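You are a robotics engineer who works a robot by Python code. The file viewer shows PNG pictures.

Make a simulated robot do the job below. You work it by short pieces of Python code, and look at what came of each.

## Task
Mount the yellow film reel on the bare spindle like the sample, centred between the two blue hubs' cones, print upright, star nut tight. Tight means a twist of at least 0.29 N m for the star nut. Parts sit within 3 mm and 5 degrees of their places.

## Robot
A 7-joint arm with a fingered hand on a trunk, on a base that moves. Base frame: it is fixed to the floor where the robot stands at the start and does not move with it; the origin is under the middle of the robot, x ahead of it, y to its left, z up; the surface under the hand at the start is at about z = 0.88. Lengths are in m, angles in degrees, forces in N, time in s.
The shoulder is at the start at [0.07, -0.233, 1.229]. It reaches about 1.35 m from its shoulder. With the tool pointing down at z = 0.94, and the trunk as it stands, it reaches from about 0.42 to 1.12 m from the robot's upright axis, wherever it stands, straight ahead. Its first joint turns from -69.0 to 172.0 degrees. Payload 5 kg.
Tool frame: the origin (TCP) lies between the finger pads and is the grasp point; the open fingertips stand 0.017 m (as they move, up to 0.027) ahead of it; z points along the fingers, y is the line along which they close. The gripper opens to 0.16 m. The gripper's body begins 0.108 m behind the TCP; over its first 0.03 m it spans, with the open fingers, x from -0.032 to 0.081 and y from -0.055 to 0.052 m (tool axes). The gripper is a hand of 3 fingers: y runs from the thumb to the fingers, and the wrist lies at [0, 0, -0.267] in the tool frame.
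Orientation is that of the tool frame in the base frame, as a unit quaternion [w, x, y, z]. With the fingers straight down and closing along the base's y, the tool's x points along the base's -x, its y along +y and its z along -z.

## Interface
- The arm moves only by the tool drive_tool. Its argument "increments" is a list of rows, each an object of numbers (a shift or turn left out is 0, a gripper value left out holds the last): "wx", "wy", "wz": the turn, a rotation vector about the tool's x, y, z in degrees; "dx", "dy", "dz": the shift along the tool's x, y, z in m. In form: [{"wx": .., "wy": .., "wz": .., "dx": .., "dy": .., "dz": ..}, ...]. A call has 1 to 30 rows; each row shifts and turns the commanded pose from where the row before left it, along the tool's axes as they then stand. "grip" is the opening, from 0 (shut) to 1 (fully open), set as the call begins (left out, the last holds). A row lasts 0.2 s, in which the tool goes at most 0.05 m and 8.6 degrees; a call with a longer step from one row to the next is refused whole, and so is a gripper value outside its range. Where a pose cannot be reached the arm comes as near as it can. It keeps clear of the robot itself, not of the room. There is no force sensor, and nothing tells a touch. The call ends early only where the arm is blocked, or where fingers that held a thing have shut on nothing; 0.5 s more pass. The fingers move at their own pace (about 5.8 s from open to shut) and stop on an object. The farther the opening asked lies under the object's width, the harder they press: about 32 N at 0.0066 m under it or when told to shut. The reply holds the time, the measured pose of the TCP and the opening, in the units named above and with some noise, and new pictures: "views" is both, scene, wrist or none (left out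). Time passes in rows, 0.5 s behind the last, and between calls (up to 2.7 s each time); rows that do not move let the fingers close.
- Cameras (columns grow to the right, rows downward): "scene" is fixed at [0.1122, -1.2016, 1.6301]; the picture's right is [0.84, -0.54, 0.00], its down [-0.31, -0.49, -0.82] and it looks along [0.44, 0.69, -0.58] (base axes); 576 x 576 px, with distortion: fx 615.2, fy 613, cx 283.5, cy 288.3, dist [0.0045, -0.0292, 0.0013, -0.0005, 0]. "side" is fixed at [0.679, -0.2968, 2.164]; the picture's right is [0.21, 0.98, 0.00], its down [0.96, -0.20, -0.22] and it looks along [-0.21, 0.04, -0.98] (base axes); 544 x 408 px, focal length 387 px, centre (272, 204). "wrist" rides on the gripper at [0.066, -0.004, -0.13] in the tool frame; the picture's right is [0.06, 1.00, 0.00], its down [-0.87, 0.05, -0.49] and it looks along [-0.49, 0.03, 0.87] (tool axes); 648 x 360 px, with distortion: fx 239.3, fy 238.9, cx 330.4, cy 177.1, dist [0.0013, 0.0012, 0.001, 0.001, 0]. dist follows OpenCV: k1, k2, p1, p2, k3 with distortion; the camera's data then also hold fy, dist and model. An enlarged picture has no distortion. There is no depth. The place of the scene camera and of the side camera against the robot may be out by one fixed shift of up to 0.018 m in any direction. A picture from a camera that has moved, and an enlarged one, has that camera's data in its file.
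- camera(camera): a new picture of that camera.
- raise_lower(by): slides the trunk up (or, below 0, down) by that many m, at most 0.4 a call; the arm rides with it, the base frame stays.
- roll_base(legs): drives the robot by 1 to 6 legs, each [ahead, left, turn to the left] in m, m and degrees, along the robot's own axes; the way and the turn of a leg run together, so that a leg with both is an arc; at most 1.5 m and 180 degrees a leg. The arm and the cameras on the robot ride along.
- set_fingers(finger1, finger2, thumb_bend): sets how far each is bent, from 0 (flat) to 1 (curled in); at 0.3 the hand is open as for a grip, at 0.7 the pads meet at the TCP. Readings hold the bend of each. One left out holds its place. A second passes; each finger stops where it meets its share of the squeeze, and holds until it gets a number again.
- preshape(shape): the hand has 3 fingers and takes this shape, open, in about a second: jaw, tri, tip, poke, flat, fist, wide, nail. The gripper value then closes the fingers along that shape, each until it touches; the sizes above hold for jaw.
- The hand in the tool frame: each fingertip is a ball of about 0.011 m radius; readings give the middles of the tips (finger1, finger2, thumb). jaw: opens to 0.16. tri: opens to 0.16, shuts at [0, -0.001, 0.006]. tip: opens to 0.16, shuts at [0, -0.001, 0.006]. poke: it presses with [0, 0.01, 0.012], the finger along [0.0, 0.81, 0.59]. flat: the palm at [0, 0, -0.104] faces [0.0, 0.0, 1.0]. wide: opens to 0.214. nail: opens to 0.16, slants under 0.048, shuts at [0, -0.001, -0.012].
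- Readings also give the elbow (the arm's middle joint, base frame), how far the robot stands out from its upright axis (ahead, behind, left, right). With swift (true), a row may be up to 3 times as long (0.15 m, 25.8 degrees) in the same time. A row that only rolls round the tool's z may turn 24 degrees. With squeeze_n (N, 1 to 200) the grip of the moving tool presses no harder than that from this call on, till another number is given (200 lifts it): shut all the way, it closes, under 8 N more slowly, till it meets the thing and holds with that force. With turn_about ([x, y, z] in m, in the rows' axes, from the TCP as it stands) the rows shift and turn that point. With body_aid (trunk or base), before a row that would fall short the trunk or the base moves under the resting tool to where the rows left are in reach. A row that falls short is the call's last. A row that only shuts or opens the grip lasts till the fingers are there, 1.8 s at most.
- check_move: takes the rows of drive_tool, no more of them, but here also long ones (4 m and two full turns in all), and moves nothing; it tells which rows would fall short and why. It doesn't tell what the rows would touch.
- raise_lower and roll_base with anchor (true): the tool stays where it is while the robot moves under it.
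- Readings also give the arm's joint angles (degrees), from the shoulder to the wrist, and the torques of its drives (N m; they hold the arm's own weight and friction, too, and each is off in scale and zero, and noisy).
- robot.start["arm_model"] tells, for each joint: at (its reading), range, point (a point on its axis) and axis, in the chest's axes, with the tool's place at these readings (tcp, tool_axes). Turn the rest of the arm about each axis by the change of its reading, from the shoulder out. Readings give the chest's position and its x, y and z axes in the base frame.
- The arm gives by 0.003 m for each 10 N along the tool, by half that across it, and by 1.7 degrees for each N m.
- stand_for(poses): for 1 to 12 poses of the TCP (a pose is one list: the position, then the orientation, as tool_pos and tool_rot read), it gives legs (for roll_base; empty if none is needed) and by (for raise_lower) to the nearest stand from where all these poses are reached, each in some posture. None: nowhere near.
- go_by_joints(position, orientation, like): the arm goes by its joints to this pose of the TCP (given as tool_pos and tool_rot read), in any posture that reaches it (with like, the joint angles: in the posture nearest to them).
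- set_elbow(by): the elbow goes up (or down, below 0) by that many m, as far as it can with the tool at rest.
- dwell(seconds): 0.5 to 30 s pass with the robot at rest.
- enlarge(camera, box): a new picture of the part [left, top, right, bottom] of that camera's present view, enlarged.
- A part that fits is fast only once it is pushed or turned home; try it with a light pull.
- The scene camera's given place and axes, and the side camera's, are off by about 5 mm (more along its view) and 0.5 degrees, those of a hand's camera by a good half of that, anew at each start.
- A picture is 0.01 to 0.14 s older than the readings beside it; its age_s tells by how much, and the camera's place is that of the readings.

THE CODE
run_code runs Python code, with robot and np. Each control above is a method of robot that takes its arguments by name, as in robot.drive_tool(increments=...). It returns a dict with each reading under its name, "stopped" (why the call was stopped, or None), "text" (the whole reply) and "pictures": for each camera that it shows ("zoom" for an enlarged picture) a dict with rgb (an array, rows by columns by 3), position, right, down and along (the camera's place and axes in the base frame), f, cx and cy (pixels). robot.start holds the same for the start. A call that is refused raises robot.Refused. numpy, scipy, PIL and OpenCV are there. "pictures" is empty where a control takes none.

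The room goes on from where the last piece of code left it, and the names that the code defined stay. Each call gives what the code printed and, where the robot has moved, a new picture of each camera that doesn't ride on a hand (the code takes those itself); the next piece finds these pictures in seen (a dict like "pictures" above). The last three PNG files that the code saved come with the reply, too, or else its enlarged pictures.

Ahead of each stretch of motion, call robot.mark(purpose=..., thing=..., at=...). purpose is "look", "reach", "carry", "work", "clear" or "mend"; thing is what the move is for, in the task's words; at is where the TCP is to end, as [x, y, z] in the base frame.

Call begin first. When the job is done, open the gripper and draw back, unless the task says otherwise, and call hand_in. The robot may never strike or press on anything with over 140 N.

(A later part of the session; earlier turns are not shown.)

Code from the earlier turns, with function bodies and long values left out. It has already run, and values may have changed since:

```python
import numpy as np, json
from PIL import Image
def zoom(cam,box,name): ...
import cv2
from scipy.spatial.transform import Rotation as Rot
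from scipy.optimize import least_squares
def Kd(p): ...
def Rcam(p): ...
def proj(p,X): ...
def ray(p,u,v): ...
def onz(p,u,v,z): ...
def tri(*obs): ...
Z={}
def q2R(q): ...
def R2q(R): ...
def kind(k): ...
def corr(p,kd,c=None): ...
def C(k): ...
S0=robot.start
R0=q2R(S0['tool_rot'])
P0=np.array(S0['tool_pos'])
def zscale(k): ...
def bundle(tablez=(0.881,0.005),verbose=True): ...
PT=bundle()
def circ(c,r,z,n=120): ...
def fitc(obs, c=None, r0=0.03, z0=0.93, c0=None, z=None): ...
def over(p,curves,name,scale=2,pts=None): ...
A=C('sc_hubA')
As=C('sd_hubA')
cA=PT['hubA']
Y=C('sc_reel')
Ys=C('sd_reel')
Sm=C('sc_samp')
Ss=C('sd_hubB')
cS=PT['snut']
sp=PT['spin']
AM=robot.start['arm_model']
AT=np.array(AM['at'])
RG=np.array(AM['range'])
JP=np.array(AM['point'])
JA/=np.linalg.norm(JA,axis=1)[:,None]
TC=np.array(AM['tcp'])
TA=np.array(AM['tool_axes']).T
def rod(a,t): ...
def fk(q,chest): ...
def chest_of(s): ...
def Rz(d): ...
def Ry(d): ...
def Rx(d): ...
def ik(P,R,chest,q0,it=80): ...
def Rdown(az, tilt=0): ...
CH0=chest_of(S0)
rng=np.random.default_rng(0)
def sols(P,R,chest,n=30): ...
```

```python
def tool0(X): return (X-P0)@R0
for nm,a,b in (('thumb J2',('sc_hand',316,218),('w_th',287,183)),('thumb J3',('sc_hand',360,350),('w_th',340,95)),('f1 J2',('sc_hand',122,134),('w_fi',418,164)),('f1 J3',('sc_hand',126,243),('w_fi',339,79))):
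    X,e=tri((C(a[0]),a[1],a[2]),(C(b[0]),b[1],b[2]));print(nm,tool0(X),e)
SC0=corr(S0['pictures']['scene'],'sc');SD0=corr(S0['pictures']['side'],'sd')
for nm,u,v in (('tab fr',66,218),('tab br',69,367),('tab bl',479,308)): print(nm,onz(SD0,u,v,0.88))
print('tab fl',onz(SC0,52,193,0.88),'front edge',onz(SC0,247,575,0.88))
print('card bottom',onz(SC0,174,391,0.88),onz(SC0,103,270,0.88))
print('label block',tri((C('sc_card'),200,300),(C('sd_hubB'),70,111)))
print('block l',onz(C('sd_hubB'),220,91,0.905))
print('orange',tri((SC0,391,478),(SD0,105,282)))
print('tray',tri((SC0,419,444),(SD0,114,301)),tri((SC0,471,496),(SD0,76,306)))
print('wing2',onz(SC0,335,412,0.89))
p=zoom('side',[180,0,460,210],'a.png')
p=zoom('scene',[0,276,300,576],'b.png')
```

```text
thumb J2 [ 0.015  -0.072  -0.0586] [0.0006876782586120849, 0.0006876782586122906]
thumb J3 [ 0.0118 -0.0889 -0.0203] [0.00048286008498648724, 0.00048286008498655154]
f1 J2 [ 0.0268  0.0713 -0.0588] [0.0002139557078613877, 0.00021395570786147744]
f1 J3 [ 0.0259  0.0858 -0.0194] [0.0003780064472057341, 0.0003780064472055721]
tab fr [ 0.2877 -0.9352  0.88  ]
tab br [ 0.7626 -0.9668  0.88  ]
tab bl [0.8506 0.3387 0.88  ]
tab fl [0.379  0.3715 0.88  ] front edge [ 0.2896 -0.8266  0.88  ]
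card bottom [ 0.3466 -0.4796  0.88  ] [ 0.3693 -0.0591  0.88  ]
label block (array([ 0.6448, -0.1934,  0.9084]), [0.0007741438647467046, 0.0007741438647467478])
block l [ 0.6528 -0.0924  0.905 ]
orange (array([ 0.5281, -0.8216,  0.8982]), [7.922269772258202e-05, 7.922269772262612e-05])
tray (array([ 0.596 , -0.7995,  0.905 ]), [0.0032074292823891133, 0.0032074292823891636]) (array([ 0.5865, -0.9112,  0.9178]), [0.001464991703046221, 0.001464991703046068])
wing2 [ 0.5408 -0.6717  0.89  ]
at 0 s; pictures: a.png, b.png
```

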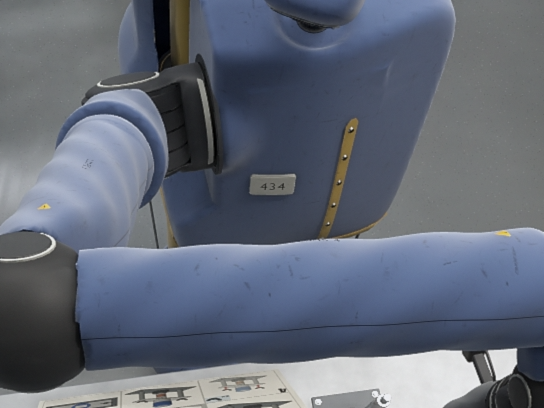

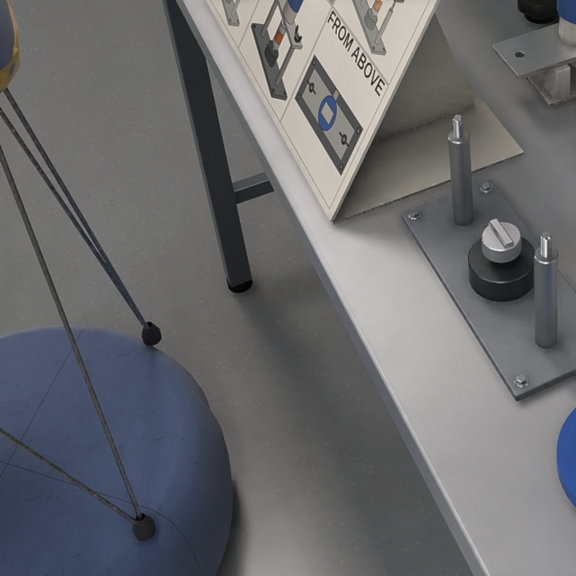

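```python
for u,v in ((148,14),(68,32),(3,252),(3,348),(200,0),(240,0),(420,0),(543,0)): print((u,v),onz(SD0,u,v,0.03))
def chest_at(x,y,h=0,dz=0):
    return (np.array([x,y,0])+Rz(h)@(CH0[0]-[0.0015,-0.0022,0])+[0,0,dz],Rz(h)@CH0[1])
def Rhor(az,th,flip=False):
    # points along azimuth az, th below level, camera on top; flip: turned over about the level line
    R=Rdown(az,-(90-th))
    if flip: R=Rot.from_rotvec(np.pi*np.array([np.cos(np.radians(az)),np.sin(np.radians(az)),0])).as_matrix()@R
    return R
print(Rhor(0,11),Rhor(0,11,True))
KEY=[('hubB',[0.6993,-0.0008,0.91],Rdown(140,26)),('top',[0.495,0.038,1.18],Rdown(140,26)),('seat',[0.495,0.038,0.93],Rdown(140,26)),
('reel',[0.632,-0.670,1.0],Rdown(180)),('reelup',[0.6,-0.6,1.32],Rdown(180)),('rtop',[0.495,0.038,1.32],Rdown(250)),('rseat',[0.495,0.038,1.05],Rdown(250)),
('hubA',[0.41,-0.825,0.91],Rhor(-15,11)),('ftop',[0.48,0.038,1.2],Rhor(10,11,True)),('fseat',[0.48,0.038,1.08],Rhor(10,11,True)),
('nut',[0.671,-0.311,0.91],Rdown(180)),('nseat',[0.495,0.038,1.13],Rdown(180))]
for bx,by,dz in ((-0.25,0,0),(-0.3,0,0.1),(-0.3,-0.1,0.1)):
    print(bx,by,dz)
    ch=chest_at(bx,by,0,dz)
    for nm,P,R in KEY:
        s=[a for a in sols(P,R,ch,20) if a[1][2]<20]
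        print('  ',nm,len(s),[(round(a[0]),np.round(a[1]).astype(int).tolist(),np.round(a[2],2).tolist()) for a in s[:2]])
```

```text
(148, 14) [-1.184  -0.7277  0.03  ]
(68, 32) [-1.1558 -1.2385  0.03  ]
(3, 252) [ 0.158 -1.71   0.03 ]
(3, 348) [ 0.6631 -1.7355  0.03  ]
(200, 0) [-1.2197 -0.3864  0.03  ]
(240, 0) [-1.1678 -0.1344  0.03  ]
(420, 0) [-0.9338  0.9994  0.03  ]
(543, 0) [-0.774  1.774  0.03 ]
[[ 0.1908  0.      0.9816]
 [ 0.     -1.      0.    ]
 [ 0.9816  0.     -0.1908]] [[ 0.1908  0.      0.9816]
 [-0.      1.     -0.    ]
 [-0.9816 -0.      0.1908]]
-0.25 0 0
   hubB 1 [(1, [102, 6, -110, 74, -83, -9, 107], [0.37, -0.26, 1.33])]
   top 1 [(0, [133, 6, -112, 101, -84, 19, 126], [0.24, -0.26, 1.6])]
   seat 3 [(2, [113, 5, -115, 105, -82, -1, 136], [0.34, -0.25, 1.43]), (1, [112, 5, -114, 105, -83, -2, 136], [0.35, -0.25, 1.43])]
   reel 7 [(4, [-54, 143, 18, 64, -57, 45, 22], [0.21, -0.56, 1.47]), (4, [-54, 143, 18, 64, -57, 45, 22], [0.21, -0.56, 1.47])]
   reelup 0 []
   rtop 5 [(14, [150, 4, -133, 87, -59, 62, 6], [0.12, -0.24, 1.7]), (13, [150, 4, -134, 87, -58, 62, 7], [0.12, -0.24, 1.7])]
   rseat 4 [(4, [140, 2, -143, 102, -32, 40, 27], [0.2, -0.23, 1.64]), (0, [113, 17, -101, 96, -84, 21, 9], [0.33, -0.36, 1.43])]
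   hubA 5 [(10, [-48, 125, -40, 106, 74, -39, -162], [0.07, -0.7, 1.41]), (4, [-33, 116, -41, 107, 62, -32, -168], [-0.04, -0.75, 1.4])]
   ftop 13 [(8, [37, 10, -58, 136, 74, -49, -122], [0.17, -0.3, 0.79]), (7, [14, -13, -34, 137, 37, -46, -126], [-0.02, -0.09, 0.71])]
   fseat 9 [(12, [29, 18, -64, 132, 66, -37, -105], [0.1, -0.37, 0.76]), (12, [16, 9, -49, 132, 48, -35, -108], [-0.0, -0.3, 0.7])]
   nut 2 [(2, [102, 34, -109, 73, -82, 13, 38], [0.3, -0.51, 1.32]), (1, [101, 34, -106, 72, -83, 12, 38], [0.3, -0.52, 1.31])]
   nseat 1 [(0, [120, 16, -103, 94, -84, 29, 76], [0.3, -0.35, 1.5])]
-0.3 0 0.1
   hubB 7 [(17, [102, -2, -130, 65, -66, 3, 108], [0.32, -0.18, 1.42]), (15, [103, -3, -132, 65, -64, 4, 109], [0.32, -0.18, 1.43])]
   top 3 [(17, [133, 0, -127, 99, -67, 19, 129], [0.19, -0.2, 1.7]), (0, [123, 6, -113, 97, -84, 9, 125], [0.25, -0.25, 1.62])]
   seat 4 [(8, [106, 3, -121, 96, -76, -6, 132], [0.31, -0.22, 1.47]), (6, [105, 3, -119, 96, -78, -8, 131], [0.32, -0.23, 1.45])]
   reel 7 [(0, [99, 41, -114, 39, -84, 19, -3], [0.21, -0.57, 1.39]), (0, [-65, 147, 14, 56, -44, 49, 30], [0.22, -0.53, 1.5])]
   reelup 0 []
   rtop 6 [(7, [145, 2, -140, 88, -45, 57, 14], [0.12, -0.22, 1.77]), (3, [147, 0, -144, 88, -37, 58, 18], [0.1, -0.21, 1.78])]
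   rseat 2 [(6, [128, 3, -141, 95, -39, 34, 21], [0.23, -0.23, 1.65]), (6, [107, 15, -107, 90, -78, 17, 5], [0.3, -0.34, 1.48])]
   hubA 8 [(5, [-60, 112, -16, 97, 62, -34, -167], [-0.03, -0.75, 1.4]), (3, [-59, 110, -14, 97, 59, -32, -169], [-0.06, -0.76, 1.39])]
   ftop 10 [(16, [17, 5, -41, 128, 39, -37, -105], [-0.04, -0.26, 0.8]), (16, [12, -1, -34, 128, 31, -36, -108], [-0.08, -0.2, 0.79])]
   fseat 8 [(22, [13, 13, -46, 122, 40, -24, -95], [-0.08, -0.33, 0.79]), (20, [1, -3, -28, 122, 19, -21, -103], [-0.19, -0.18, 0.77])]
   nut 2 [(11, [97, 27, -116, 61, -73, 16, 34], [0.28, -0.46, 1.37]), (0, [89, 29, -96, 57, -84, 2, 28], [0.28, -0.47, 1.31])]
   nseat 5 [(22, [124, 10, -124, 92, -62, 32, 80], [0.24, -0.3, 1.62]), (18, [122, 11, -120, 91, -66, 31, 79], [0.25, -0.31, 1.61])]
-0.3 -0.1 0.1
   hubB 10 [(11, [51, -7, -39, 65, 1, -104, -18], [0.22, -0.24, 1.01]), (11, [51, -7, -40, 65, 6, -104, -22], [0.22, -0.24, 1.01])]
   top 1 [(0, [122, -4, -112, 88, -84, 13, 125], [0.25, -0.25, 1.62])]
   seat 3 [(12, [111, -11, -128, 88, -68, 4, 136], [0.29, -0.2, 1.5]), (2, [101, -5, -114, 86, -82, -7, 131], [0.32, -0.25, 1.42])]
   reel 5 [(1, [101, 42, -111, 54, -83, 15, 11], [0.2, -0.68, 1.4]), (0, [100, 42, -110, 54, -84, 14, 11], [0.2, -0.68, 1.39])]
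   reelup 2 [(0, [133, 28, -147, 59, -84, 48, 14], [0.16, -0.58, 1.65]), (0, [133, 28, -147, 59, -84, 48, 14], [0.16, -0.58, 1.65])]
   rtop 2 [(0, [128, 1, -111, 73, -84, 42, -3], [0.22, -0.3, 1.66]), (0, [128, 1, -111, 73, -84, 42, -3], [0.22, -0.3, 1.66])]
   rseat 4 [(19, [120, -1, -128, 87, -53, 32, 18], [0.26, -0.29, 1.59]), (18, [121, -1, -129, 87, -51, 33, 19], [0.26, -0.29, 1.6])]
   hubA 4 [(4, [13, 88, -63, 108, 44, -29, 168], [-0.2, -0.89, 1.28]), (4, [13, 88, -63, 108, 44, -29, 168], [-0.2, -0.89, 1.28])]
   ftop 4 [(11, [112, 6, -131, 123, -10, -104, 53], [0.3, -0.36, 1.52]), (6, [87, 15, -99, 121, -68, -109, 75], [0.32, -0.44, 1.29])]
   fseat 12 [(29, [20, 7, -58, 115, 53, -24, -99], [-0.02, -0.37, 0.81]), (25, [13, 2, -49, 116, 42, -21, -103], [-0.08, -0.32, 0.79])]
   nut 4 [(18, [101, 20, -124, 64, -66, 22, 46], [0.3, -0.49, 1.41]), (0, [89, 23, -96, 58, -84, 2, 35], [0.3, -0.52, 1.31])]
   nseat 1 [(14, [118, 3, -115, 84, -70, 31, 80], [0.27, -0.33, 1.58])]
at 0 s; pictures: none, as the robot has not moved
```

```python
import time
MID=RG.mean(1);HALF=(RG[:,1]-RG[:,0])/2
def marg(q): return np.minimum(q-RG[:,0],RG[:,1]-q)
def ikn(P,R,chest,q0,it=8):
    q=np.array(q0,float)
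    for k in range(it+3):
        p,Rr,pts,axs=fk(q,chest)
        e=np.r_[P-p,0.3*Rot.from_matrix(R@Rr.T).as_rotvec()]
        J=np.r_[np.cross(axs,p-pts).T,0.3*axs.T]
        Ji=J.T@np.linalg.inv(J@J.T+1e-4*np.eye(6))
        dq=Ji@e
        if k<it:
            g=np.exp(-(q-RG[:,0])/12)-np.exp(-(RG[:,1]-q)/12)
            n=np.linalg.svd(J)[2][-1]
            dq=dq+n*np.clip(0.08*(n@g)/(np.abs(g).sum()+1e-9),-0.05,0.05)
        dq*=min(1,0.35/max(np.abs(dq).max(),1e-9))
        q=q+np.degrees(dq)
    return q,np.linalg.norm(e)
def interp(A,B,dl=0.08,da=15):
    (Pa,Ra),(Pb,Rb)=A,B
    rv=Rot.from_matrix(Rb@Ra.T).as_rotvec()
    n=int(max(1,np.ceil(max(np.linalg.norm(np.array(Pb)-Pa)/dl,np.degrees(np.linalg.norm(rv))/da))))
    return [(np.array(Pa)+(np.array(Pb)-Pa)*t,Rot.from_rotvec(rv*t).as_matrix()@Ra) for t in np.arange(1,n+1)/n]
def sim(keys,ch,q0,start,verbose=False):
    q=np.array(q0,float);cur=start;out=[]
    for nm,P,R in keys:
        m=999;em=0
        for Pi,Ri in interp(cur,(P,R)):
            q,e=ikn(Pi,Ri,ch,q,4); m=min(m,marg(q).min());em=max(em,e)
        cur=(np.array(P),R)
        if em>0.003: m=-99
        out.append(round(m))
        if verbose: print('  ',nm,round(m),np.round(q).astype(int),np.round(fk(q,ch)[2][3],2))
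    return out,q
def start_q(bx,by,h,dz):
    q=np.array(S0['joint angles'])
    for t in np.linspace(0,1,8): q,e=ikn(P0,R0,chest_at(bx*t,by*t,h*t,dz*t),q,4)
    return q
K1=[('hubB',[0.6993,-0.0008,0.91],Rdown(150,26)),('top',[0.495,0.038,1.18],Rdown(150,26)),('seat',[0.495,0.038,0.93],Rdown(150,26)),('up',[0.47,0.05,1.2],Rdown(170,15)),('over',[0.632,-0.6,1.2],Rdown(180)),
('reel',[0.632,-0.670,1.0],Rdown(180)),('reelup',[0.6,-0.6,1.30],Rdown(180)),('rtop',[0.495,0.038,1.30],Rdown(240)),('rseat',[0.495,0.038,1.05],Rdown(240)),('up',[0.495,0.038,1.2],Rdown(240)),('nut',[0.671,-0.311,0.91],Rdown(180)),('nseat',[0.495,0.038,1.13],Rdown(180))]
t0=time.time()
for bx in (-0.1,-0.2,-0.3):
  for by in (0,-0.12):
    for h in (0,-20):
      for dz in (0.15,0.3):
        print(bx,by,h,dz,sim(K1,chest_at(bx,by,h,dz),start_q(bx,by,h,dz),(P0,R0))[0])
print(time.time()-t0)
```

```text
-0.1 0 0 0.15 [16, 13, 16, 15, 3, 6, -9, -6, 24, 24, 19, 18]
-0.1 0 0 0.3 [17, 9, 12, 15, 9, 14, -4, -1, 22, 24, 21, 18]
-0.1 0 -20 0.15 [6, 8, 1, 6, 12, 13, 5, 8, 16, 18, 22, 20]
-0.1 0 -20 0.3 [5, 7, 2, 5, 17, 18, 10, 12, 14, 16, 21, 18]
-0.1 -0.12 0 0.15 [15, 12, 6, 11, 8, 9, -4, 1, 24, 26, 20, 20]
-0.1 -0.12 0 0.3 [15, 7, 6, 10, 13, 15, 1, 4, 22, 24, 22, 19]
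-0.1 -0.12 -20 0.15 [-6, -4, -9, -4, 15, 15, 10, 11, 5, 7, 12, 9]
-0.1 -0.12 -20 0.3 [-7, -5, -9, -5, 12, 19, 13, 8, 2, 5, 10, 7]
-0.2 0 0 0.15 [17, 13, 16, 20, 6, 8, -5, -2, 23, 23, 19, 17]
-0.2 0 0 0.3 [19, 10, 13, 18, 12, 16, 1, 3, 22, 23, 22, 18]
-0.2 0 -20 0.15 [3, 6, 4, 8, 8, 10, 4, 7, 13, 15, 19, 17]
-0.2 0 -20 0.3 [2, 5, 4, 8, 15, 16, 9, 12, 12, 14, 18, 16]
-0.2 -0.12 0 0.15 [15, 11, 10, 14, 9, 10, -1, 3, 24, 24, 21, 19]
-0.2 -0.12 0 0.3 [14, 8, 10, 14, 15, 16, 4, 7, 23, 23, 23, 19]
-0.2 -0.12 -20 0.15 [-9, -6, -7, -3, 12, 13, 9, 6, 2, 4, 8, 6]
-0.2 -0.12 -20 0.3 [-11, -7, -6, -3, 12, 17, 12, 5, 0, 2, 7, 5]
-0.3 0 0 0.15 [18, 12, 15, 20, 4, 7, -4, -1, 21, 21, 19, 16]
-0.3 0 0 0.3 [19, 10, 14, 19, 13, 15, 3, 5, 22, 21, 22, 17]
-0.3 0 -20 0.15 [-3, 1, 4, 8, -14, -15, -16, 3, 9, 10, 12, 12]
-0.3 0 -20 0.3 [-8, -1, 4, 8, 1, -22, -8, 10, 8, 9, -5, 6]
-0.3 -0.12 0 0.15 [12, 10, 13, 16, 7, 9, 0, 3, 21, 21, 20, 17]
-0.3 -0.12 0 0.3 [9, 7, 11, 16, 14, 16, 6, 8, 21, 21, 22, 17]
-0.3 -0.12 -20 0.15 [-19, -12, -7, -3, 2, 5, 4, -2, -2, -1, 2, 0]
-0.3 -0.12 -20 0.3 [-53, -17, -8, -4, 9, 7, 8, -1, -4, -2, -5, 0]
2.5042672157287598
at 0 s; pictures: none, as the robot has not moved
```

```python
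def flipkeys(azp,azs,sgn,th=11):
    K=[('up',[0.495,0.038,1.22],Rdown(240)),('mid',[0.42,-0.45,1.25],Rdown((240+360+azp)/2,-35)),('pre',[0.38,-0.81,1.0],Rhor(azp,th)),('hubA',[0.41,-0.825,0.91],Rhor(azp,th)),('lift',[0.41,-0.825,1.15],Rhor(azp,th))]
    for t in (0.25,0.5,0.75,1):
        az=azp+(azs-azp)*t
        R=Rhor(az,th*(1-2*t))@Rz(sgn*180*t)
        K.append(('f%.2f'%t,[0.41+0.07*t,-0.825+0.863*t,1.27 if t<1 else 1.2],R))
    K.append(('fseat',[0.48,0.038,1.08],Rhor(azs,th,True)))
    return K
for st in ((-0.28,-0.08,-6,0.3),(-0.24,-0.06,-6,0.3)):
    ch=chest_at(*st);o,q=sim(K1[:9],ch,start_q(*st),(P0,R0),True);print(st,o)
    for azp in (-10,-30):
        for azs in (5,25):
            for sgn in (1,-1):
                print(azp,azs,sgn,sim(flipkeys(azp,azs,sgn),ch,q,(np.array(K1[8][1]),K1[8][2]))[0])
sim(flipkeys(-30,15,1),ch,q,(np.array(K1[8][1]),K1[8][2]),True)
sim(flipkeys(-30,15,-1),ch,q,(np.array(K1[8][1]),K1[8][2]),True)
```

```text
hubB 7 [  83  -16 -131   45  -58   -4   94] [ 0.31 -0.19  1.44]
   top 8 [ 108   -8 -115   93  -76   -5  123] [ 0.3  -0.26  1.69]
   seat 10 [  90  -13 -127   81  -66  -17  121] [ 0.32 -0.22  1.51]
   up 13 [ 111   -2 -114   97  -66    4  102] [ 0.29 -0.32  1.72]
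   over 14 [ 110   31 -133   63  -68   29   26] [ 0.21 -0.63  1.67]
   reel 16 [  92   31 -128   49  -61   25   18] [ 0.23 -0.63  1.52]
   reelup 7 [ 116   35 -128   68  -77   28   24] [ 0.17 -0.66  1.72]
   rtop 9 [ 121   -3 -120   86  -61   33   23] [ 0.26 -0.31  1.8 ]
   rseat 18 [ 102   -5 -124   82  -56   16   22] [ 0.32 -0.29  1.62]
(-0.28, -0.08, -6, 0.3) [7, 8, 10, 13, 14, 16, 7, 9, 18]
-10 5 1 [19, 4, -73, -57, -57, -53, -15, -10, -1, 19]
-10 5 -1 [19, 4, -73, -57, -57, -71, -162, -234, -274, -267]
-10 25 1 [19, 4, -73, -57, -57, -54, -24, 12, 15, 28]
-10 25 -1 [19, 4, -73, -57, -57, -66, -139, -201, -242, -239]
-30 5 1 [19, 4, -45, -44, -61, -57, -25, 2, 2, 1]
-30 5 -1 [19, 4, -45, -44, -61, -50, -11, -67, -97, -91]
-30 25 1 [19, 4, -45, -44, -61, -60, -40, -13, 0, -7]
-30 25 -1 [19, 4, -45, -44, -61, -51, -13, -34, -63, -60]
   hubB 11 [  86  -12 -129   57  -59  -10   99] [ 0.36 -0.21  1.47]
   top 8 [ 110   -6 -116  100  -76   -5  129] [ 0.34 -0.26  1.71]
   seat 11 [  92  -12 -128   88  -66  -18  126] [ 0.36 -0.21  1.52]
   up 15 [ 113    0 -115  104  -65    3  107] [ 0.33 -0.31  1.74]
   over 15 [ 112   36 -132   71  -68   26   27] [ 0.22 -0.65  1.68]
   reel 16 [  94   37 -127   58  -61   20   19] [ 0.24 -0.66  1.54]
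   reelup 6 [ 118   40 -127   75  -78   25   25] [ 0.18 -0.67  1.72]
   rtop 9 [ 122    0 -118   94  -60   30   27] [ 0.29 -0.32  1.81]
   rseat 21 [ 103   -2 -124   90  -56   13   26] [ 0.36 -0.3   1.63]
(-0.24, -0.06, -6, 0.3) [11, 8, 11, 15, 15, 16, 6, 9, 21]
-10 5 1 [22, 4, -61, -47, -53, -51, -12, -12, -4, 17]
-10 5 -1 [22, 4, -61, -47, -53, -75, -164, -238, -279, -272]
-10 25 1 [22, 4, -61, -47, -53, -52, -24, 8, 11, 25]
-10 25 -1 [22, 4, -61, -47, -53, -70, -143, -207, -249, -245]
-30 5 1 [22, 3, -46, -44, -61, -55, -22, -2, -4, -4]
-30 5 -1 [22, 3, -46, -44, -61, -48, -11, -70, -104, -97]
-30 25 1 [22, 3, -46, -44, -61, -58, -34, -5, -1, -5]
-30 25 -1 [22, 3, -46, -44, -61, -49, -12, -39, -71, -67]
   up 22 [ 114    1 -117   93  -62   23   26] [ 0.32 -0.33  1.74]
   mid 3 [ 129   20 -144  121  -73    0  -26] [ 0.22 -0.51  1.85]
   pre -46 [  93   23 -193  105  -41  -92  -37] [ 0.29 -0.57  1.52]
   hubA -44 [  83   20 -191   92  -42  -86  -34] [ 0.3  -0.55  1.43]
   lift -61 [ 102   10 -208  114  -46  -86  -18] [ 0.33 -0.47  1.62]
   f0.25 -57 [ 123   22 -183  133  -50  -99   -5] [ 0.23 -0.56  1.78]
   f0.50 -28 [ 111   34 -150  137  -52 -109    9] [ 0.23 -0.64  1.67]
   f0.75 0 [  99   22 -133  133  -49 -115   41] [ 0.31 -0.53  1.58]
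   f1.00 -1 [  93   -2 -136  116  -47 -116   91] [ 0.37 -0.31  1.53]
   fseat -3 [  85   -8 -144  105  -47 -118   99] [ 0.36 -0.26  1.45]
   up 22 [ 114    1 -117   93  -62   23   26] [ 0.32 -0.33  1.74]
   mid 3 [ 129   20 -144  121  -73    0  -26] [ 0.22 -0.51  1.85]
   pre -46 [  93   23 -193  105  -41  -92  -37] [ 0.29 -0.57  1.52]
   hubA -44 [  83   20 -191   92  -42  -86  -34] [ 0.3  -0.55  1.43]
   lift -61 [ 102   10 -208  114  -46  -86  -18] [ 0.33 -0.47  1.62]
   f0.25 -48 [ 120   41 -165  132  -81 -102  -89] [ 0.15 -0.7   1.71]
   f0.50 -7 [ 102   43 -136  137  -67 -110 -170] [ 0.19 -0.7   1.59]
   f0.75 -55 [  90   27 -122  133  -63 -116 -227] [ 0.29 -0.58  1.51]
   f1.00 -88 [  79    7 -118  114  -78 -123 -260] [ 0.35 -0.39  1.4 ]
   fseat -82 [  71    3 -124  101  -82 -129 -249] [ 0.33 -0.35  1.33]
at 0 s; pictures: none, as the robot has not moved
```

```python
for st in ((-0.26,-0.06,-5,0.3),(-0.26,-0.06,-5,0.15),(-0.26,-0.06,-5,0.0)):
    ch=chest_at(*st);print(st)
    for azp in (-10,-30):
        for azs in (15,35):
          for sgn in (1,-1):
            K=flipkeys(azp,azs,sgn)[3:][::-1]
            q,e=ik(np.array(K[0][1]),K[0][2],ch,[20,7,-58,115,53,-24,-99])
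            q,e=ikn(np.array(K[0][1]),K[0][2],ch,q,30)
            o,q2=sim(K[1:],ch,q,(np.array(K[0][1]),K[0][2]))
            print(' ',azp,azs,sgn,o,np.round(q),np.round(q2),np.round(fk(q2,ch)[2][3],2))
```

```text
(-0.26, -0.06, -5, 0.3)
  -10 15 1 [29, 12, 9, 9, -17, -24] [ 10.  13. -60. 104.  41.  -5. -83.] [   6.   69.  -57.   86.   42.   -7. -196.] [-0.21 -0.81  1.3 ]
  -10 15 -1 [29, 12, 9, 9, 14, 20] [ 10.  13. -60. 104.  41.  -5. -83.] [-17.  49.  -5.  88.  13.   2. 141.] [-0.32 -0.71  1.16]
  -10 35 1 [28, 13, 10, 11, -17, -22] [ 19.  25. -65. 105.  26.  -1. -65.] [  14.   70.  -68.   85.   46.   -9. -194.] [-0.19 -0.82  1.32]
  -10 35 -1 [28, 13, 11, 12, 0, 7] [ 19.  25. -65. 105.  26.  -1. -65.] [-10.  62. -30.  87.  31.  -2. 155.] [-0.27 -0.78  1.25]
  -30 15 1 [29, 12, 3, -11, -27, -32] [ 10.  13. -60. 104.  41.  -5. -83.] [  10.   64.  -60.   90.   51.  -31. -203.] [-0.19 -0.79  1.26]
  -30 15 -1 [29, 12, 8, 8, 16, 36] [ 10.  13. -60. 104.  41.  -5. -83.] [-14.  35.   1.  93.  21. -15. 127.] [-0.31 -0.61  1.07]
  -30 35 1 [28, 12, 9, 0, -26, -30] [ 19.  25. -65. 105.  26.  -1. -65.] [  16.   66.  -69.   90.   54.  -33. -200.] [-0.17 -0.8   1.28]
  -30 35 -1 [28, 12, 9, 9, 17, 28] [ 19.  25. -65. 105.  26.  -1. -65.] [-12.  46. -14.  92.  32. -19. 137.] [-0.29 -0.69  1.13]
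(-0.26, -0.06, -5, 0.15)
  -10 15 1 [19, 4, 1, 2, -7, -21] [ 16.  13. -60. 117.  43. -20. -91.] [   8.   83.  -57.  101.   40.  -16. -193.] [-0.22 -0.85  1.28]
  -10 15 -1 [19, 4, 1, 2, -10, -3] [ 16.  13. -60. 117.  43. -20. -91.] [  7.  83. -56. 101.  40. -16. 167.] [-0.23 -0.85  1.28]
  -10 35 1 [18, 5, 3, 5, -8, -20] [ 25.  27. -63. 118.  24. -17. -64.] [  16.   84.  -66.  101.   41.  -16. -192.] [-0.22 -0.85  1.29]
  -10 35 -1 [18, 5, 3, 5, -9, -3] [ 25.  27. -63. 118.  24. -17. -64.] [ 12.  83. -61. 101.  40. -16. 168.] [-0.22 -0.85  1.29]
  -30 15 1 [19, 4, -5, 1, -9, -32] [ 16.  13. -60. 117.  43. -20. -91.] [   4.   75.  -48.  106.   46.  -39. -204.] [-0.22 -0.83  1.21]
  -30 15 -1 [19, 4, 0, 1, -9, 4] [ 16.  13. -60. 117.  43. -20. -91.] [ -7.  71. -32. 106.  42. -37. 152.] [-0.25 -0.82  1.17]
  -30 35 1 [18, 4, 1, 2, -11, -29] [ 25.  27. -63. 118.  24. -17. -64.] [  16.   77.  -63.  106.   49.  -41. -201.] [-0.2  -0.84  1.23]
  -30 35 -1 [18, 4, 1, 2, -7, 4] [ 25.  27. -63. 118.  24. -17. -64.] [  3.  75. -46. 106.  46. -39. 156.] [-0.22 -0.83  1.21]
(-0.26, -0.06, -5, 0.0)
  -10 15 1 [14, 1, -76, -134, -210, -240] [  24.    8.  -58.  126.   47.  -36. -100.] [  15.   29.   26.  101.  142. -146. -412.] [-0.08 -0.59  0.77]
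  -10 15 -1 [14, 1, -99, -14, -1, 2] [  24.    8.  -58.  126.   47.  -36. -100.] [  58.   -4.   81.  109.   73. -110.  -59.] [ 0.27 -0.33  0.94]
  -10 35 1 [13, 3, 1, 4, 1, -15] [ 34.  26. -59. 127.  19. -33. -60.] [  37.   95.  -78.  112.   31.  -20. -187.] [-0.26 -0.86  1.25]
  -10 35 -1 [13, 3, 1, 3, -17, -11] [ 34.  26. -59. 127.  19. -33. -60.] [ 42.  95. -82. 112.  31. -20. 173.] [-0.26 -0.86  1.24]
  -30 15 1 [14, -33, -208, -273, -300, -291] [  24.    8.  -58.  126.   47.  -36. -100.] [  46.   -1.   66.  109.  141. -114. -462.] [ 0.2  -0.35  0.85]
  -30 15 -1 [14, 2, -68, -69, -35, 14] [  24.    8.  -58.  126.   47.  -36. -100.] [105.   5. 131. 117.  42. -83. -86.] [ 0.33 -0.42  1.35]
  -30 35 1 [13, 2, 0, 1, 8, -21] [ 34.  26. -59. 127.  19. -33. -60.] [  44.   89.  -82.  117.   38.  -48. -193.] [-0.23 -0.86  1.2 ]
  -30 35 -1 [13, 2, -1, 1, -25, -13] [ 34.  26. -59. 127.  19. -33. -60.] [ 41.  89. -80. 117.  38. -48. 167.] [-0.23 -0.86  1.2 ]
at 0 s; pictures: none, as the robot has not moved
```

```python
def brief(s):
    print({k:s.get(k) for k in ('stopped','time_s','tool_pos','tool_rot','gripper_width','bend','fingertips','joint angles','joint torques','elbow','robot x, y, heading')})
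robot.mark(purpose='reach',thing='lower blue hub',at=[0.699,-0.001,0.915])
S=robot.raise_lower(by=0.3,anchor=True);brief(S)
if not S['stopped']:
    S=robot.roll_base(legs=[[-0.275,-0.07,-5]],anchor=True);print(S['text'])
r=robot.camera(camera='wrist');W1=r['pictures']['wrist'];Image.fromarray(W1['rgb']).resize((1296,720),Image.LANCZOS).save('a.png')
```

```text
{'stopped': None, 'time_s': 4.8, 'tool_pos': [0.5855, 0.0481, 1.2741], 'tool_rot': [-0.001, 0.0, 1.0, 0.001], 'gripper_width': 0.1597, 'bend': [0.3, 0.3, 0.3], 'fingertips': [[0.0158, 0.0899, 0.007], [-0.0156, 0.0906, 0.0071], [-0.0001, -0.0925, 0.0051]], 'joint angles': [115.6, 17.0, -105.5, 120.6, -71.0, 17.1, 103.1], 'joint torques': [40.65, 0.25, 15.62, -8.88, 0.03, 0.07, -0.45], 'elbow': [0.5659, -0.3626, 1.7603], 'robot x, y, heading': [0.0015, -0.0022, 0.0]}
time_s: 11.1
tool_pos: [0.5834, 0.0454, 1.2752]
tool_rot: [0.0, -0.001, 1.0, -0.001]
gripper_width: 0.1598
shape: jaw
bend: [0.3, 0.3, 0.3]
fingertips: [[0.0152, 0.0904, 0.0052], [-0.0146, 0.0897, 0.0062], [-0.0001, -0.0925, 0.0051]]
joint angles: [111.9, -3.4, -115.1, 70.8, -72.2, 28.9, 68.8]
joint torques: [51.03, 7.06, 14.39, -12.2, 0.08, 0.13, -0.56]
elbow: [0.2982, -0.2759, 1.7233]
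trunk travel left (down, up): [-0.92, 0.02]
robot x, y, heading: [-0.2767, -0.0614, -5.1]
stands out: [0.91, 0.28, 0.285, 0.307]
chest position: [-0.271, -0.0612, 1.5299]
chest axes: [[0.996, -0.0886, -0.0052], [0.0887, 0.9961, 0.0007], [0.0052, -0.0012, 1.0]]
at 11 s; pictures: scene, side, a.png
```

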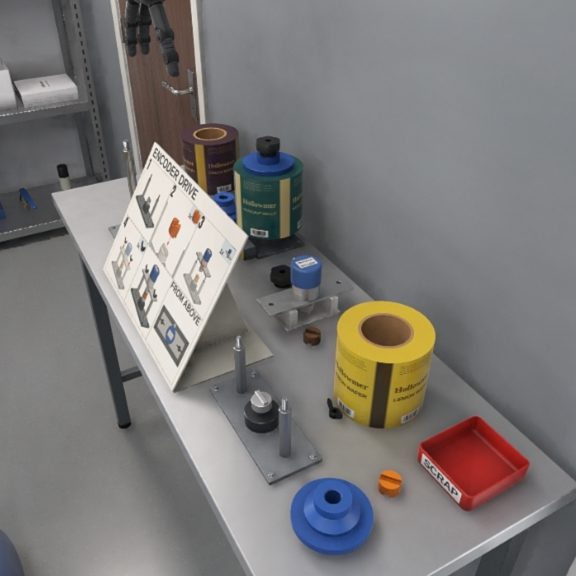

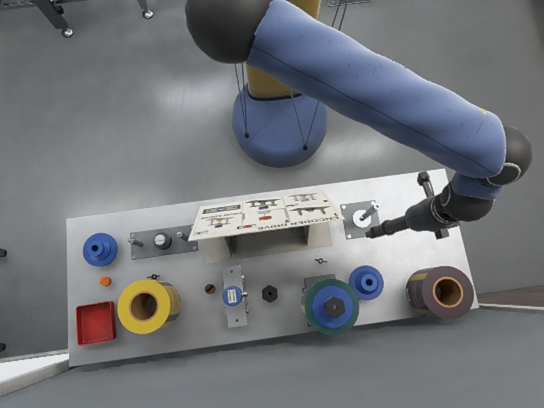

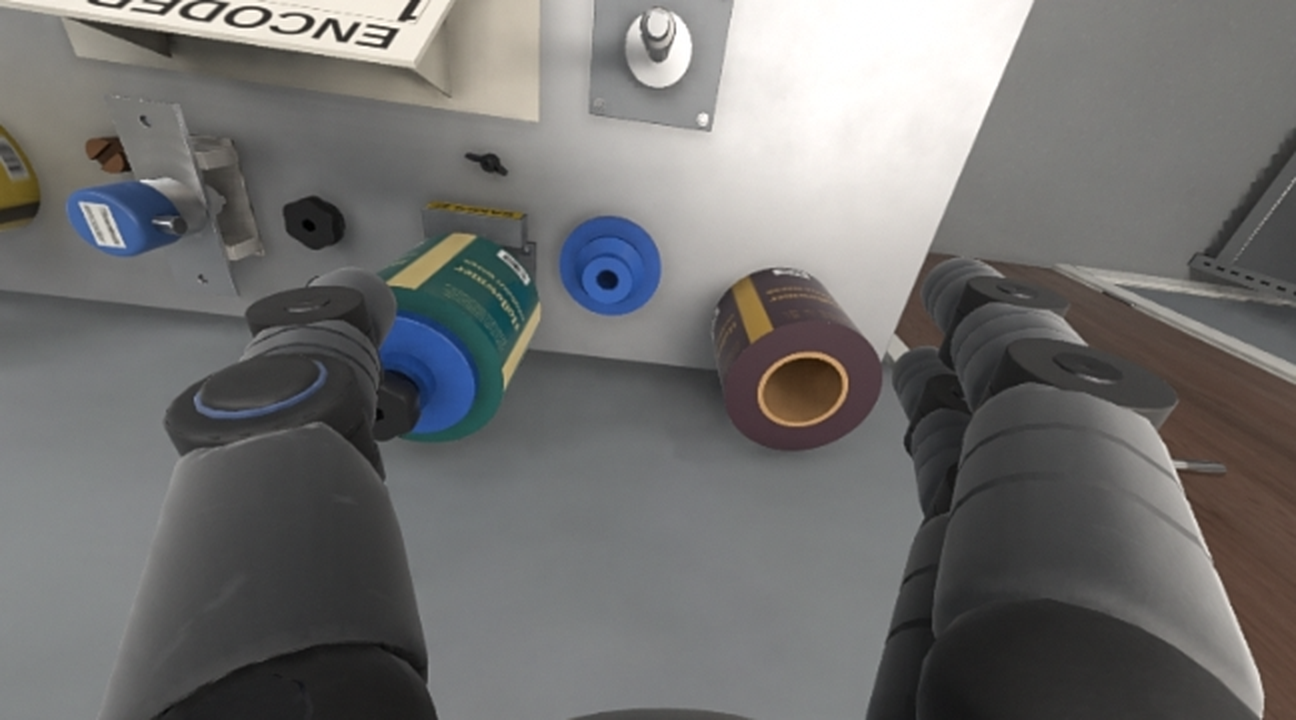

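```python
from scipy.spatial.transform import Slerp
from scipy.ndimage import gaussian_filter1d
def pose(s=None):
    s=S if s is None else s
    return np.array(s['tool_pos'],float),q2R(s['tool_rot'])
def path(wps,v=0.04,w=7.5,blend=0.6,start=None,ramp=2.0):
    # smooth path through waypoints, eased at both ends; returns poses per row
    wps=[pose() if start is None else start]+[(np.array(P,float),R) for P,R in wps]
    T=[0]
    for (Pa,Ra),(Pb,Rb) in zip(wps,wps[1:]):
        T.append(T[-1]+max(np.linalg.norm(Pb-Pa)/v,np.degrees(Rot.from_matrix(Ra.T@Rb).magnitude())/w,1e-3))
    T=np.array(T);N=1500;t=np.linspace(0,T[-1],N)
    Pd=np.array([np.interp(t,T,[p[0][i] for p in wps]) for i in range(3)]).T
    Q=Slerp(T,Rot.from_matrix([p[1] for p in wps]))(np.clip(t,0,T[-1])).as_quat()
    for i in range(1,N):
        if Q[i]@Q[i-1]<0: Q[i]*=-1
    D=np.c_[Pd,Q]
    if len(wps)>2 and blend>0:
        E=np.r_[2*D[0]-D[:0:-1],D,2*D[-1]-D[-2::-1]]
        D=gaussian_filter1d(E,blend/T[-1]*N,axis=0)[N-1:2*N-1]
    n=1
    while True:
        k=np.arange(n);sp=np.minimum(1,np.minimum(k+1,n-k)/(ramp+1))
        if sp.sum()>=T[-1]: break
        n+=1
    u=np.cumsum(sp)/sp.sum()*T[-1]
    Ds=np.array([np.interp(u,t,D[:,i]) for i in range(7)]).T
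    return [wps[0]]+[(d[:3],Rot.from_quat(d[3:]).as_matrix()) for d in Ds]
def rows_of(ps):
    rows=[]
    for (Pa,Ra),(Pb,Rb) in zip(ps,ps[1:]):
        d=Ra.T@(Pb-Pa);wv=np.degrees(Rot.from_matrix(Ra.T@Rb).as_rotvec())
        rows.append(dict(dx=float(d[0]),dy=float(d[1]),dz=float(d[2]),wx=float(wv[0]),wy=float(wv[1]),wz=float(wv[2])))
    return rows
def chk(wps,**k):
    rows=rows_of(path(wps,**k))
    if len(rows)>30: rows=rows_of(path(wps,**k)[::-2][::-1] if len(rows)%2==0 else [pose()]+path(wps,**k)[::-2][::-1])
    print(len(rows),robot.check_move(increments=rows)['text'])
def go(wps,v=0.04,w=7.5,blend=0.6,ramp=2.0,**kw):
    global S
    ps=path(wps,v,w,blend,ramp=ramp);rows=rows_of(ps)
    for i in range(0,len(rows),30):
        S=robot.drive_tool(increments=rows[i:i+30],**kw)
        if S['stopped']: print('STOPPED',S['stopped']);break
    P,R=pose()
    print(len(rows),'rows; err mm',np.round((P-ps[-1][0])*1000,1),'deg',np.round(np.degrees(Rot.from_matrix(R@ps[-1][1].T).as_rotvec()),2))
    brief(S)
def wrist(name,key=None):
    p=robot.camera(camera='wrist')['pictures']['wrist']
    Image.fromarray(p['rgb']).resize((1296,720),Image.LANCZOS).save(name)
    if key: Z[key]=p
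    return p
RB=Rdown(145,26)
hubB=np.array([0.6993,-0.0008,0.9015])
tgt=hubB-RB@[0,0,0.012]
pre=tgt+[0,0,0.085]
chk([(pre,RB),(tgt,RB),(tgt+[-0.03,0,0.26],RB),([0.495,0.038,1.17],Rdown(152,26)),([0.495,0.038,0.93],Rdown(152,26))])
```

```text
29 every row is in reach
fingertips at the last pose, as now bent (base frame): [[0.527, 0.124, 0.919], [0.551, 0.111, 0.932], [0.453, -0.043, 0.926]]
at 11 s; pictures: scene, side
```

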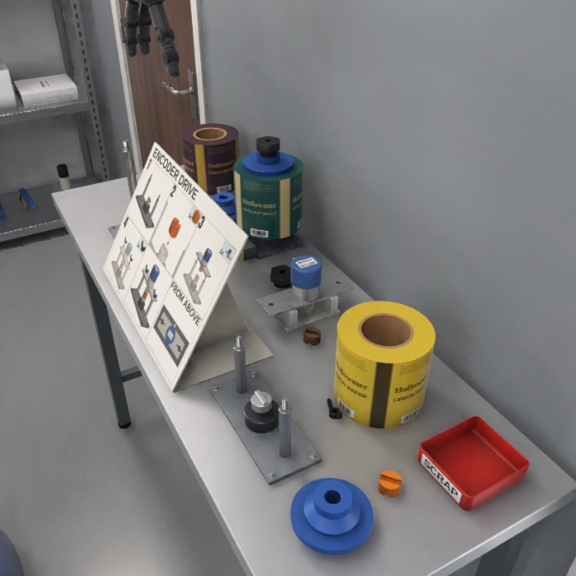

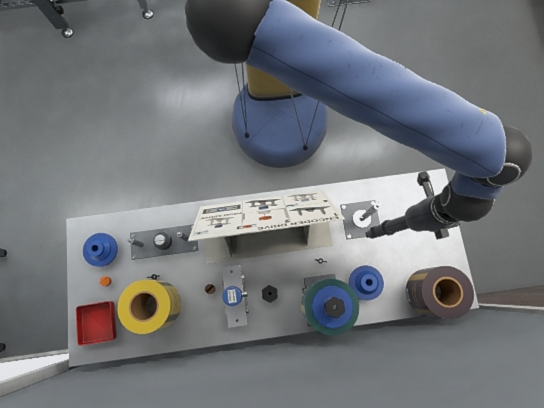

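```python
go([(pre+[-0.02,0.01,0.09],Rdown(150,22)),(pre,RB)],grip=0.83)
wrist('a.png','w2')
```

```text
10 rows; err mm [ 0.6  0.8 -2.4] deg [-0.02  0.06 -0.02]
{'stopped': None, 'time_s': 14.3, 'tool_pos': [0.6956, 0.003, 0.9949], 'tool_rot': [0.214, 0.293, 0.929, -0.068], 'gripper_width': 0.1311, 'bend': [0.37, 0.37, 0.38], 'fingertips': [[0.0146, 0.0758, 0.0073], [-0.0152, 0.0761, 0.0075], [0.0, -0.0779, 0.005]], 'joint angles': [88.6, -10.1, -119.9, 54.4, -68.1, -10.4, 98.3], 'joint torques': [53.93, -0.93, 13.63, -9.79, -0.44, -0.49, -0.39], 'elbow': [0.3273, -0.2144, 1.4969], 'robot x, y, heading': [-0.2766, -0.0613, -5.1]}
at 14 s; pictures: scene, side, a.png
```

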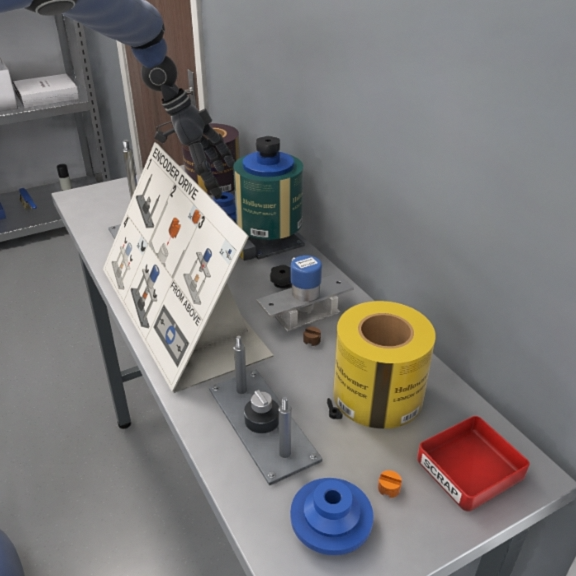

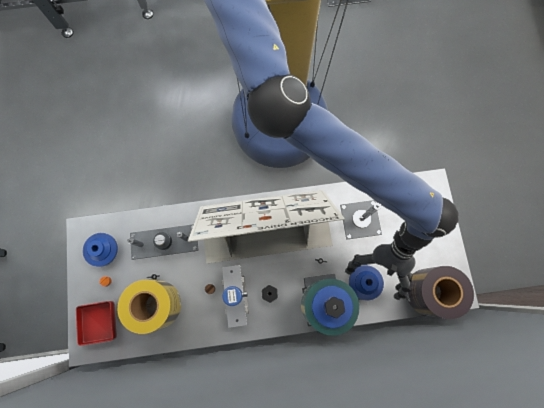

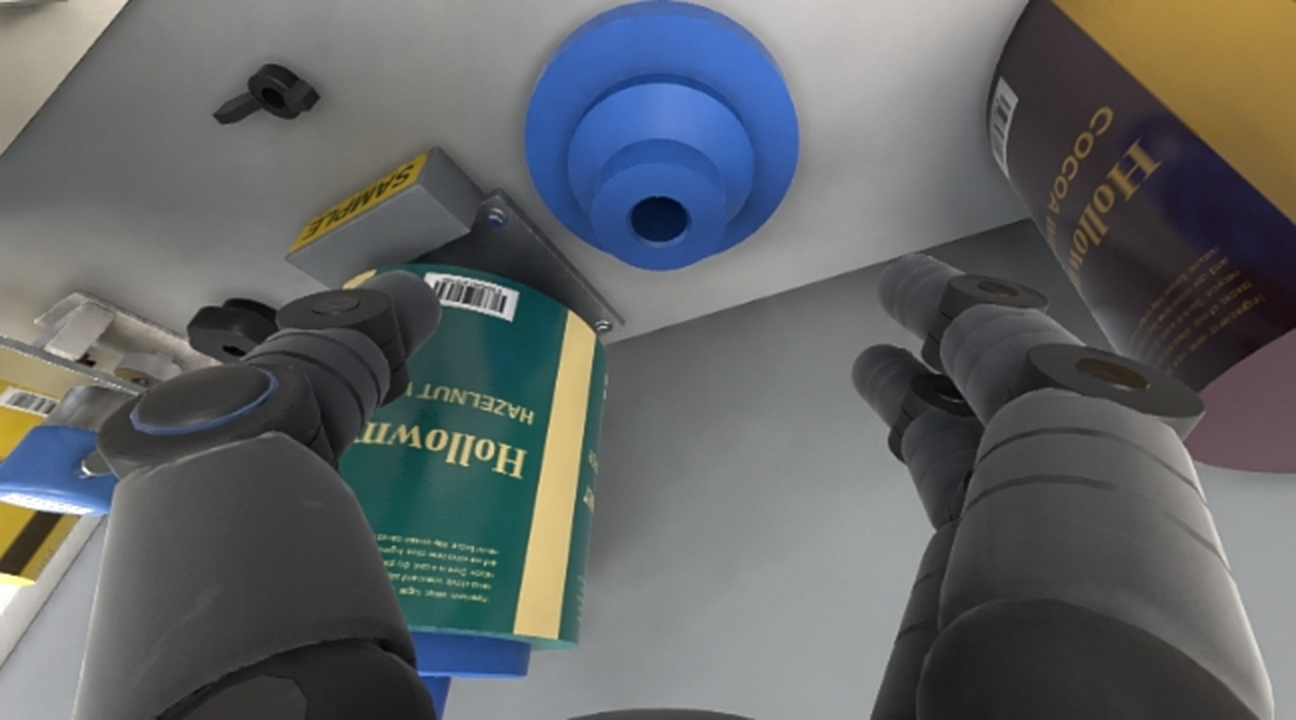

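```python
HUBP=[(0.025,0.060),(0.012,0.060),(0.025,0.045),(0.037,0.033),(0.037,0.026),(0.055,0.026),(0.055,0.015),(0.025,0.0)]
def hubcurves(base,R=np.eye(3),n=90): return [circ([0,0],r,z,n)@R.T+base for r,z in HUBP]
Z['w2_hub']=zoom('wrist',[180,0,450,150],'x.png')
over(C('w2_hub'),hubcurves(PT['hubB']-[0,0,0.06]),'a.png')
Z['sd2']=zoom('side',[330,235,420,303],'b.png')
Z['w2_l']=zoom('wrist',[70,15,340,165],'c.png')
```

```text
at 14 s; pictures: a.png, b.png, c.png
```

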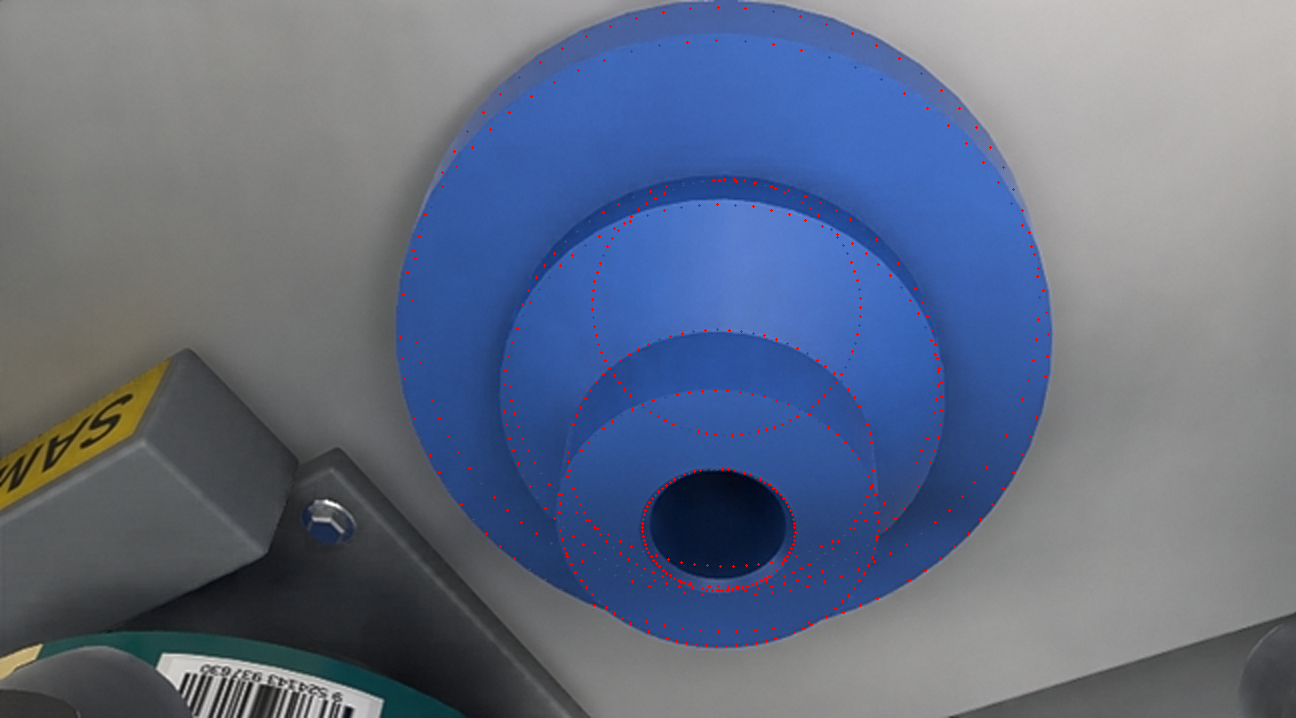

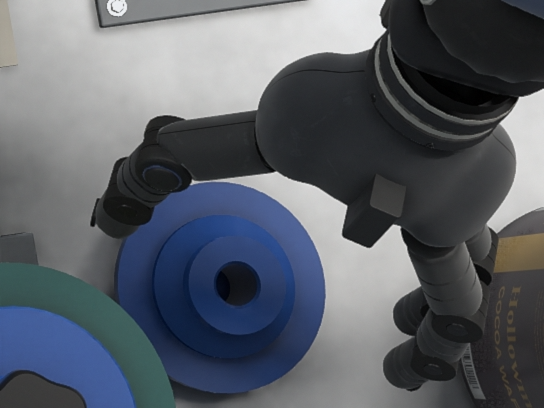

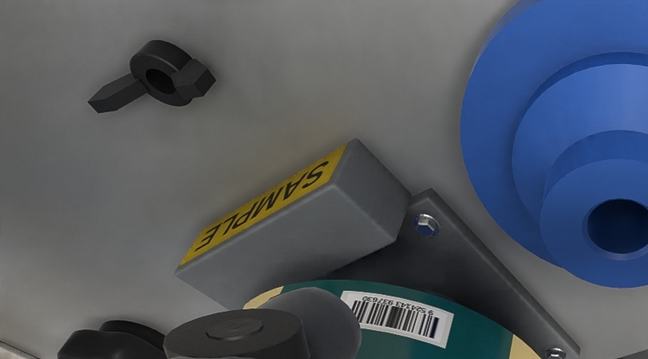

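```python
def intool(p,s):
    P,R=pose(s);q=dict(p);q['position']=R.T@(np.array(p['position'])-P)
    for k in('right','down','along'): q[k]=R.T@np.array(p[k])
    return q
S2=S
a=intool(C('sd_hand'),S0);b=intool(C('sd2'),S2)
Z['sc2']=zoom('scene',[135,70,265,200],'a.png')
def box(lo,hi,n=12):
    import itertools
    out=[]
    for ax in range(3):
        o=[i for i in range(3) if i!=ax]
        for c in itertools.product((0,1),repeat=2):
            X=np.zeros((n,3));X[:,ax]=np.linspace(lo[ax],hi[ax],n)
            for j,cc in zip(o,c): X[:,j]=(lo,hi)[cc][j]
            out.append(X)
    return np.vstack(out)
B=box([-0.035,-0.055,-0.167],[0.035,0.055,-0.104],25)
P,R=pose()
over(C('sd2'),[B@R.T+P],'b.png')
over(C('sd_hand'),[B@R0.T+P0],'c.png')
over(C('sc2'),[B@R.T+P],'a.png')
for ua,ub in (((292,302),(343,235)),((341,290),(369,248)),((307,262),(376,174)),((333,258),(405,187))):
    print(tri((a,*ua),(b,*ub)))
```

```text
(array([-0.0488, -0.0065, -0.1242]), [0.0002838662557506288, 0.0002838662557506549])
(array([-0.0497,  0.011 , -0.1292]), [0.006452627369155018, 0.006452627369155111])
(array([-0.032 , -0.0063, -0.1529]), [0.0002288058458315935, 0.00022880584583167182])
(array([-0.0327,  0.007 , -0.1535]), [0.00028984367375127355, 0.00028984367375126227])
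at 14 s; pictures: b.png, c.png, a.png
```

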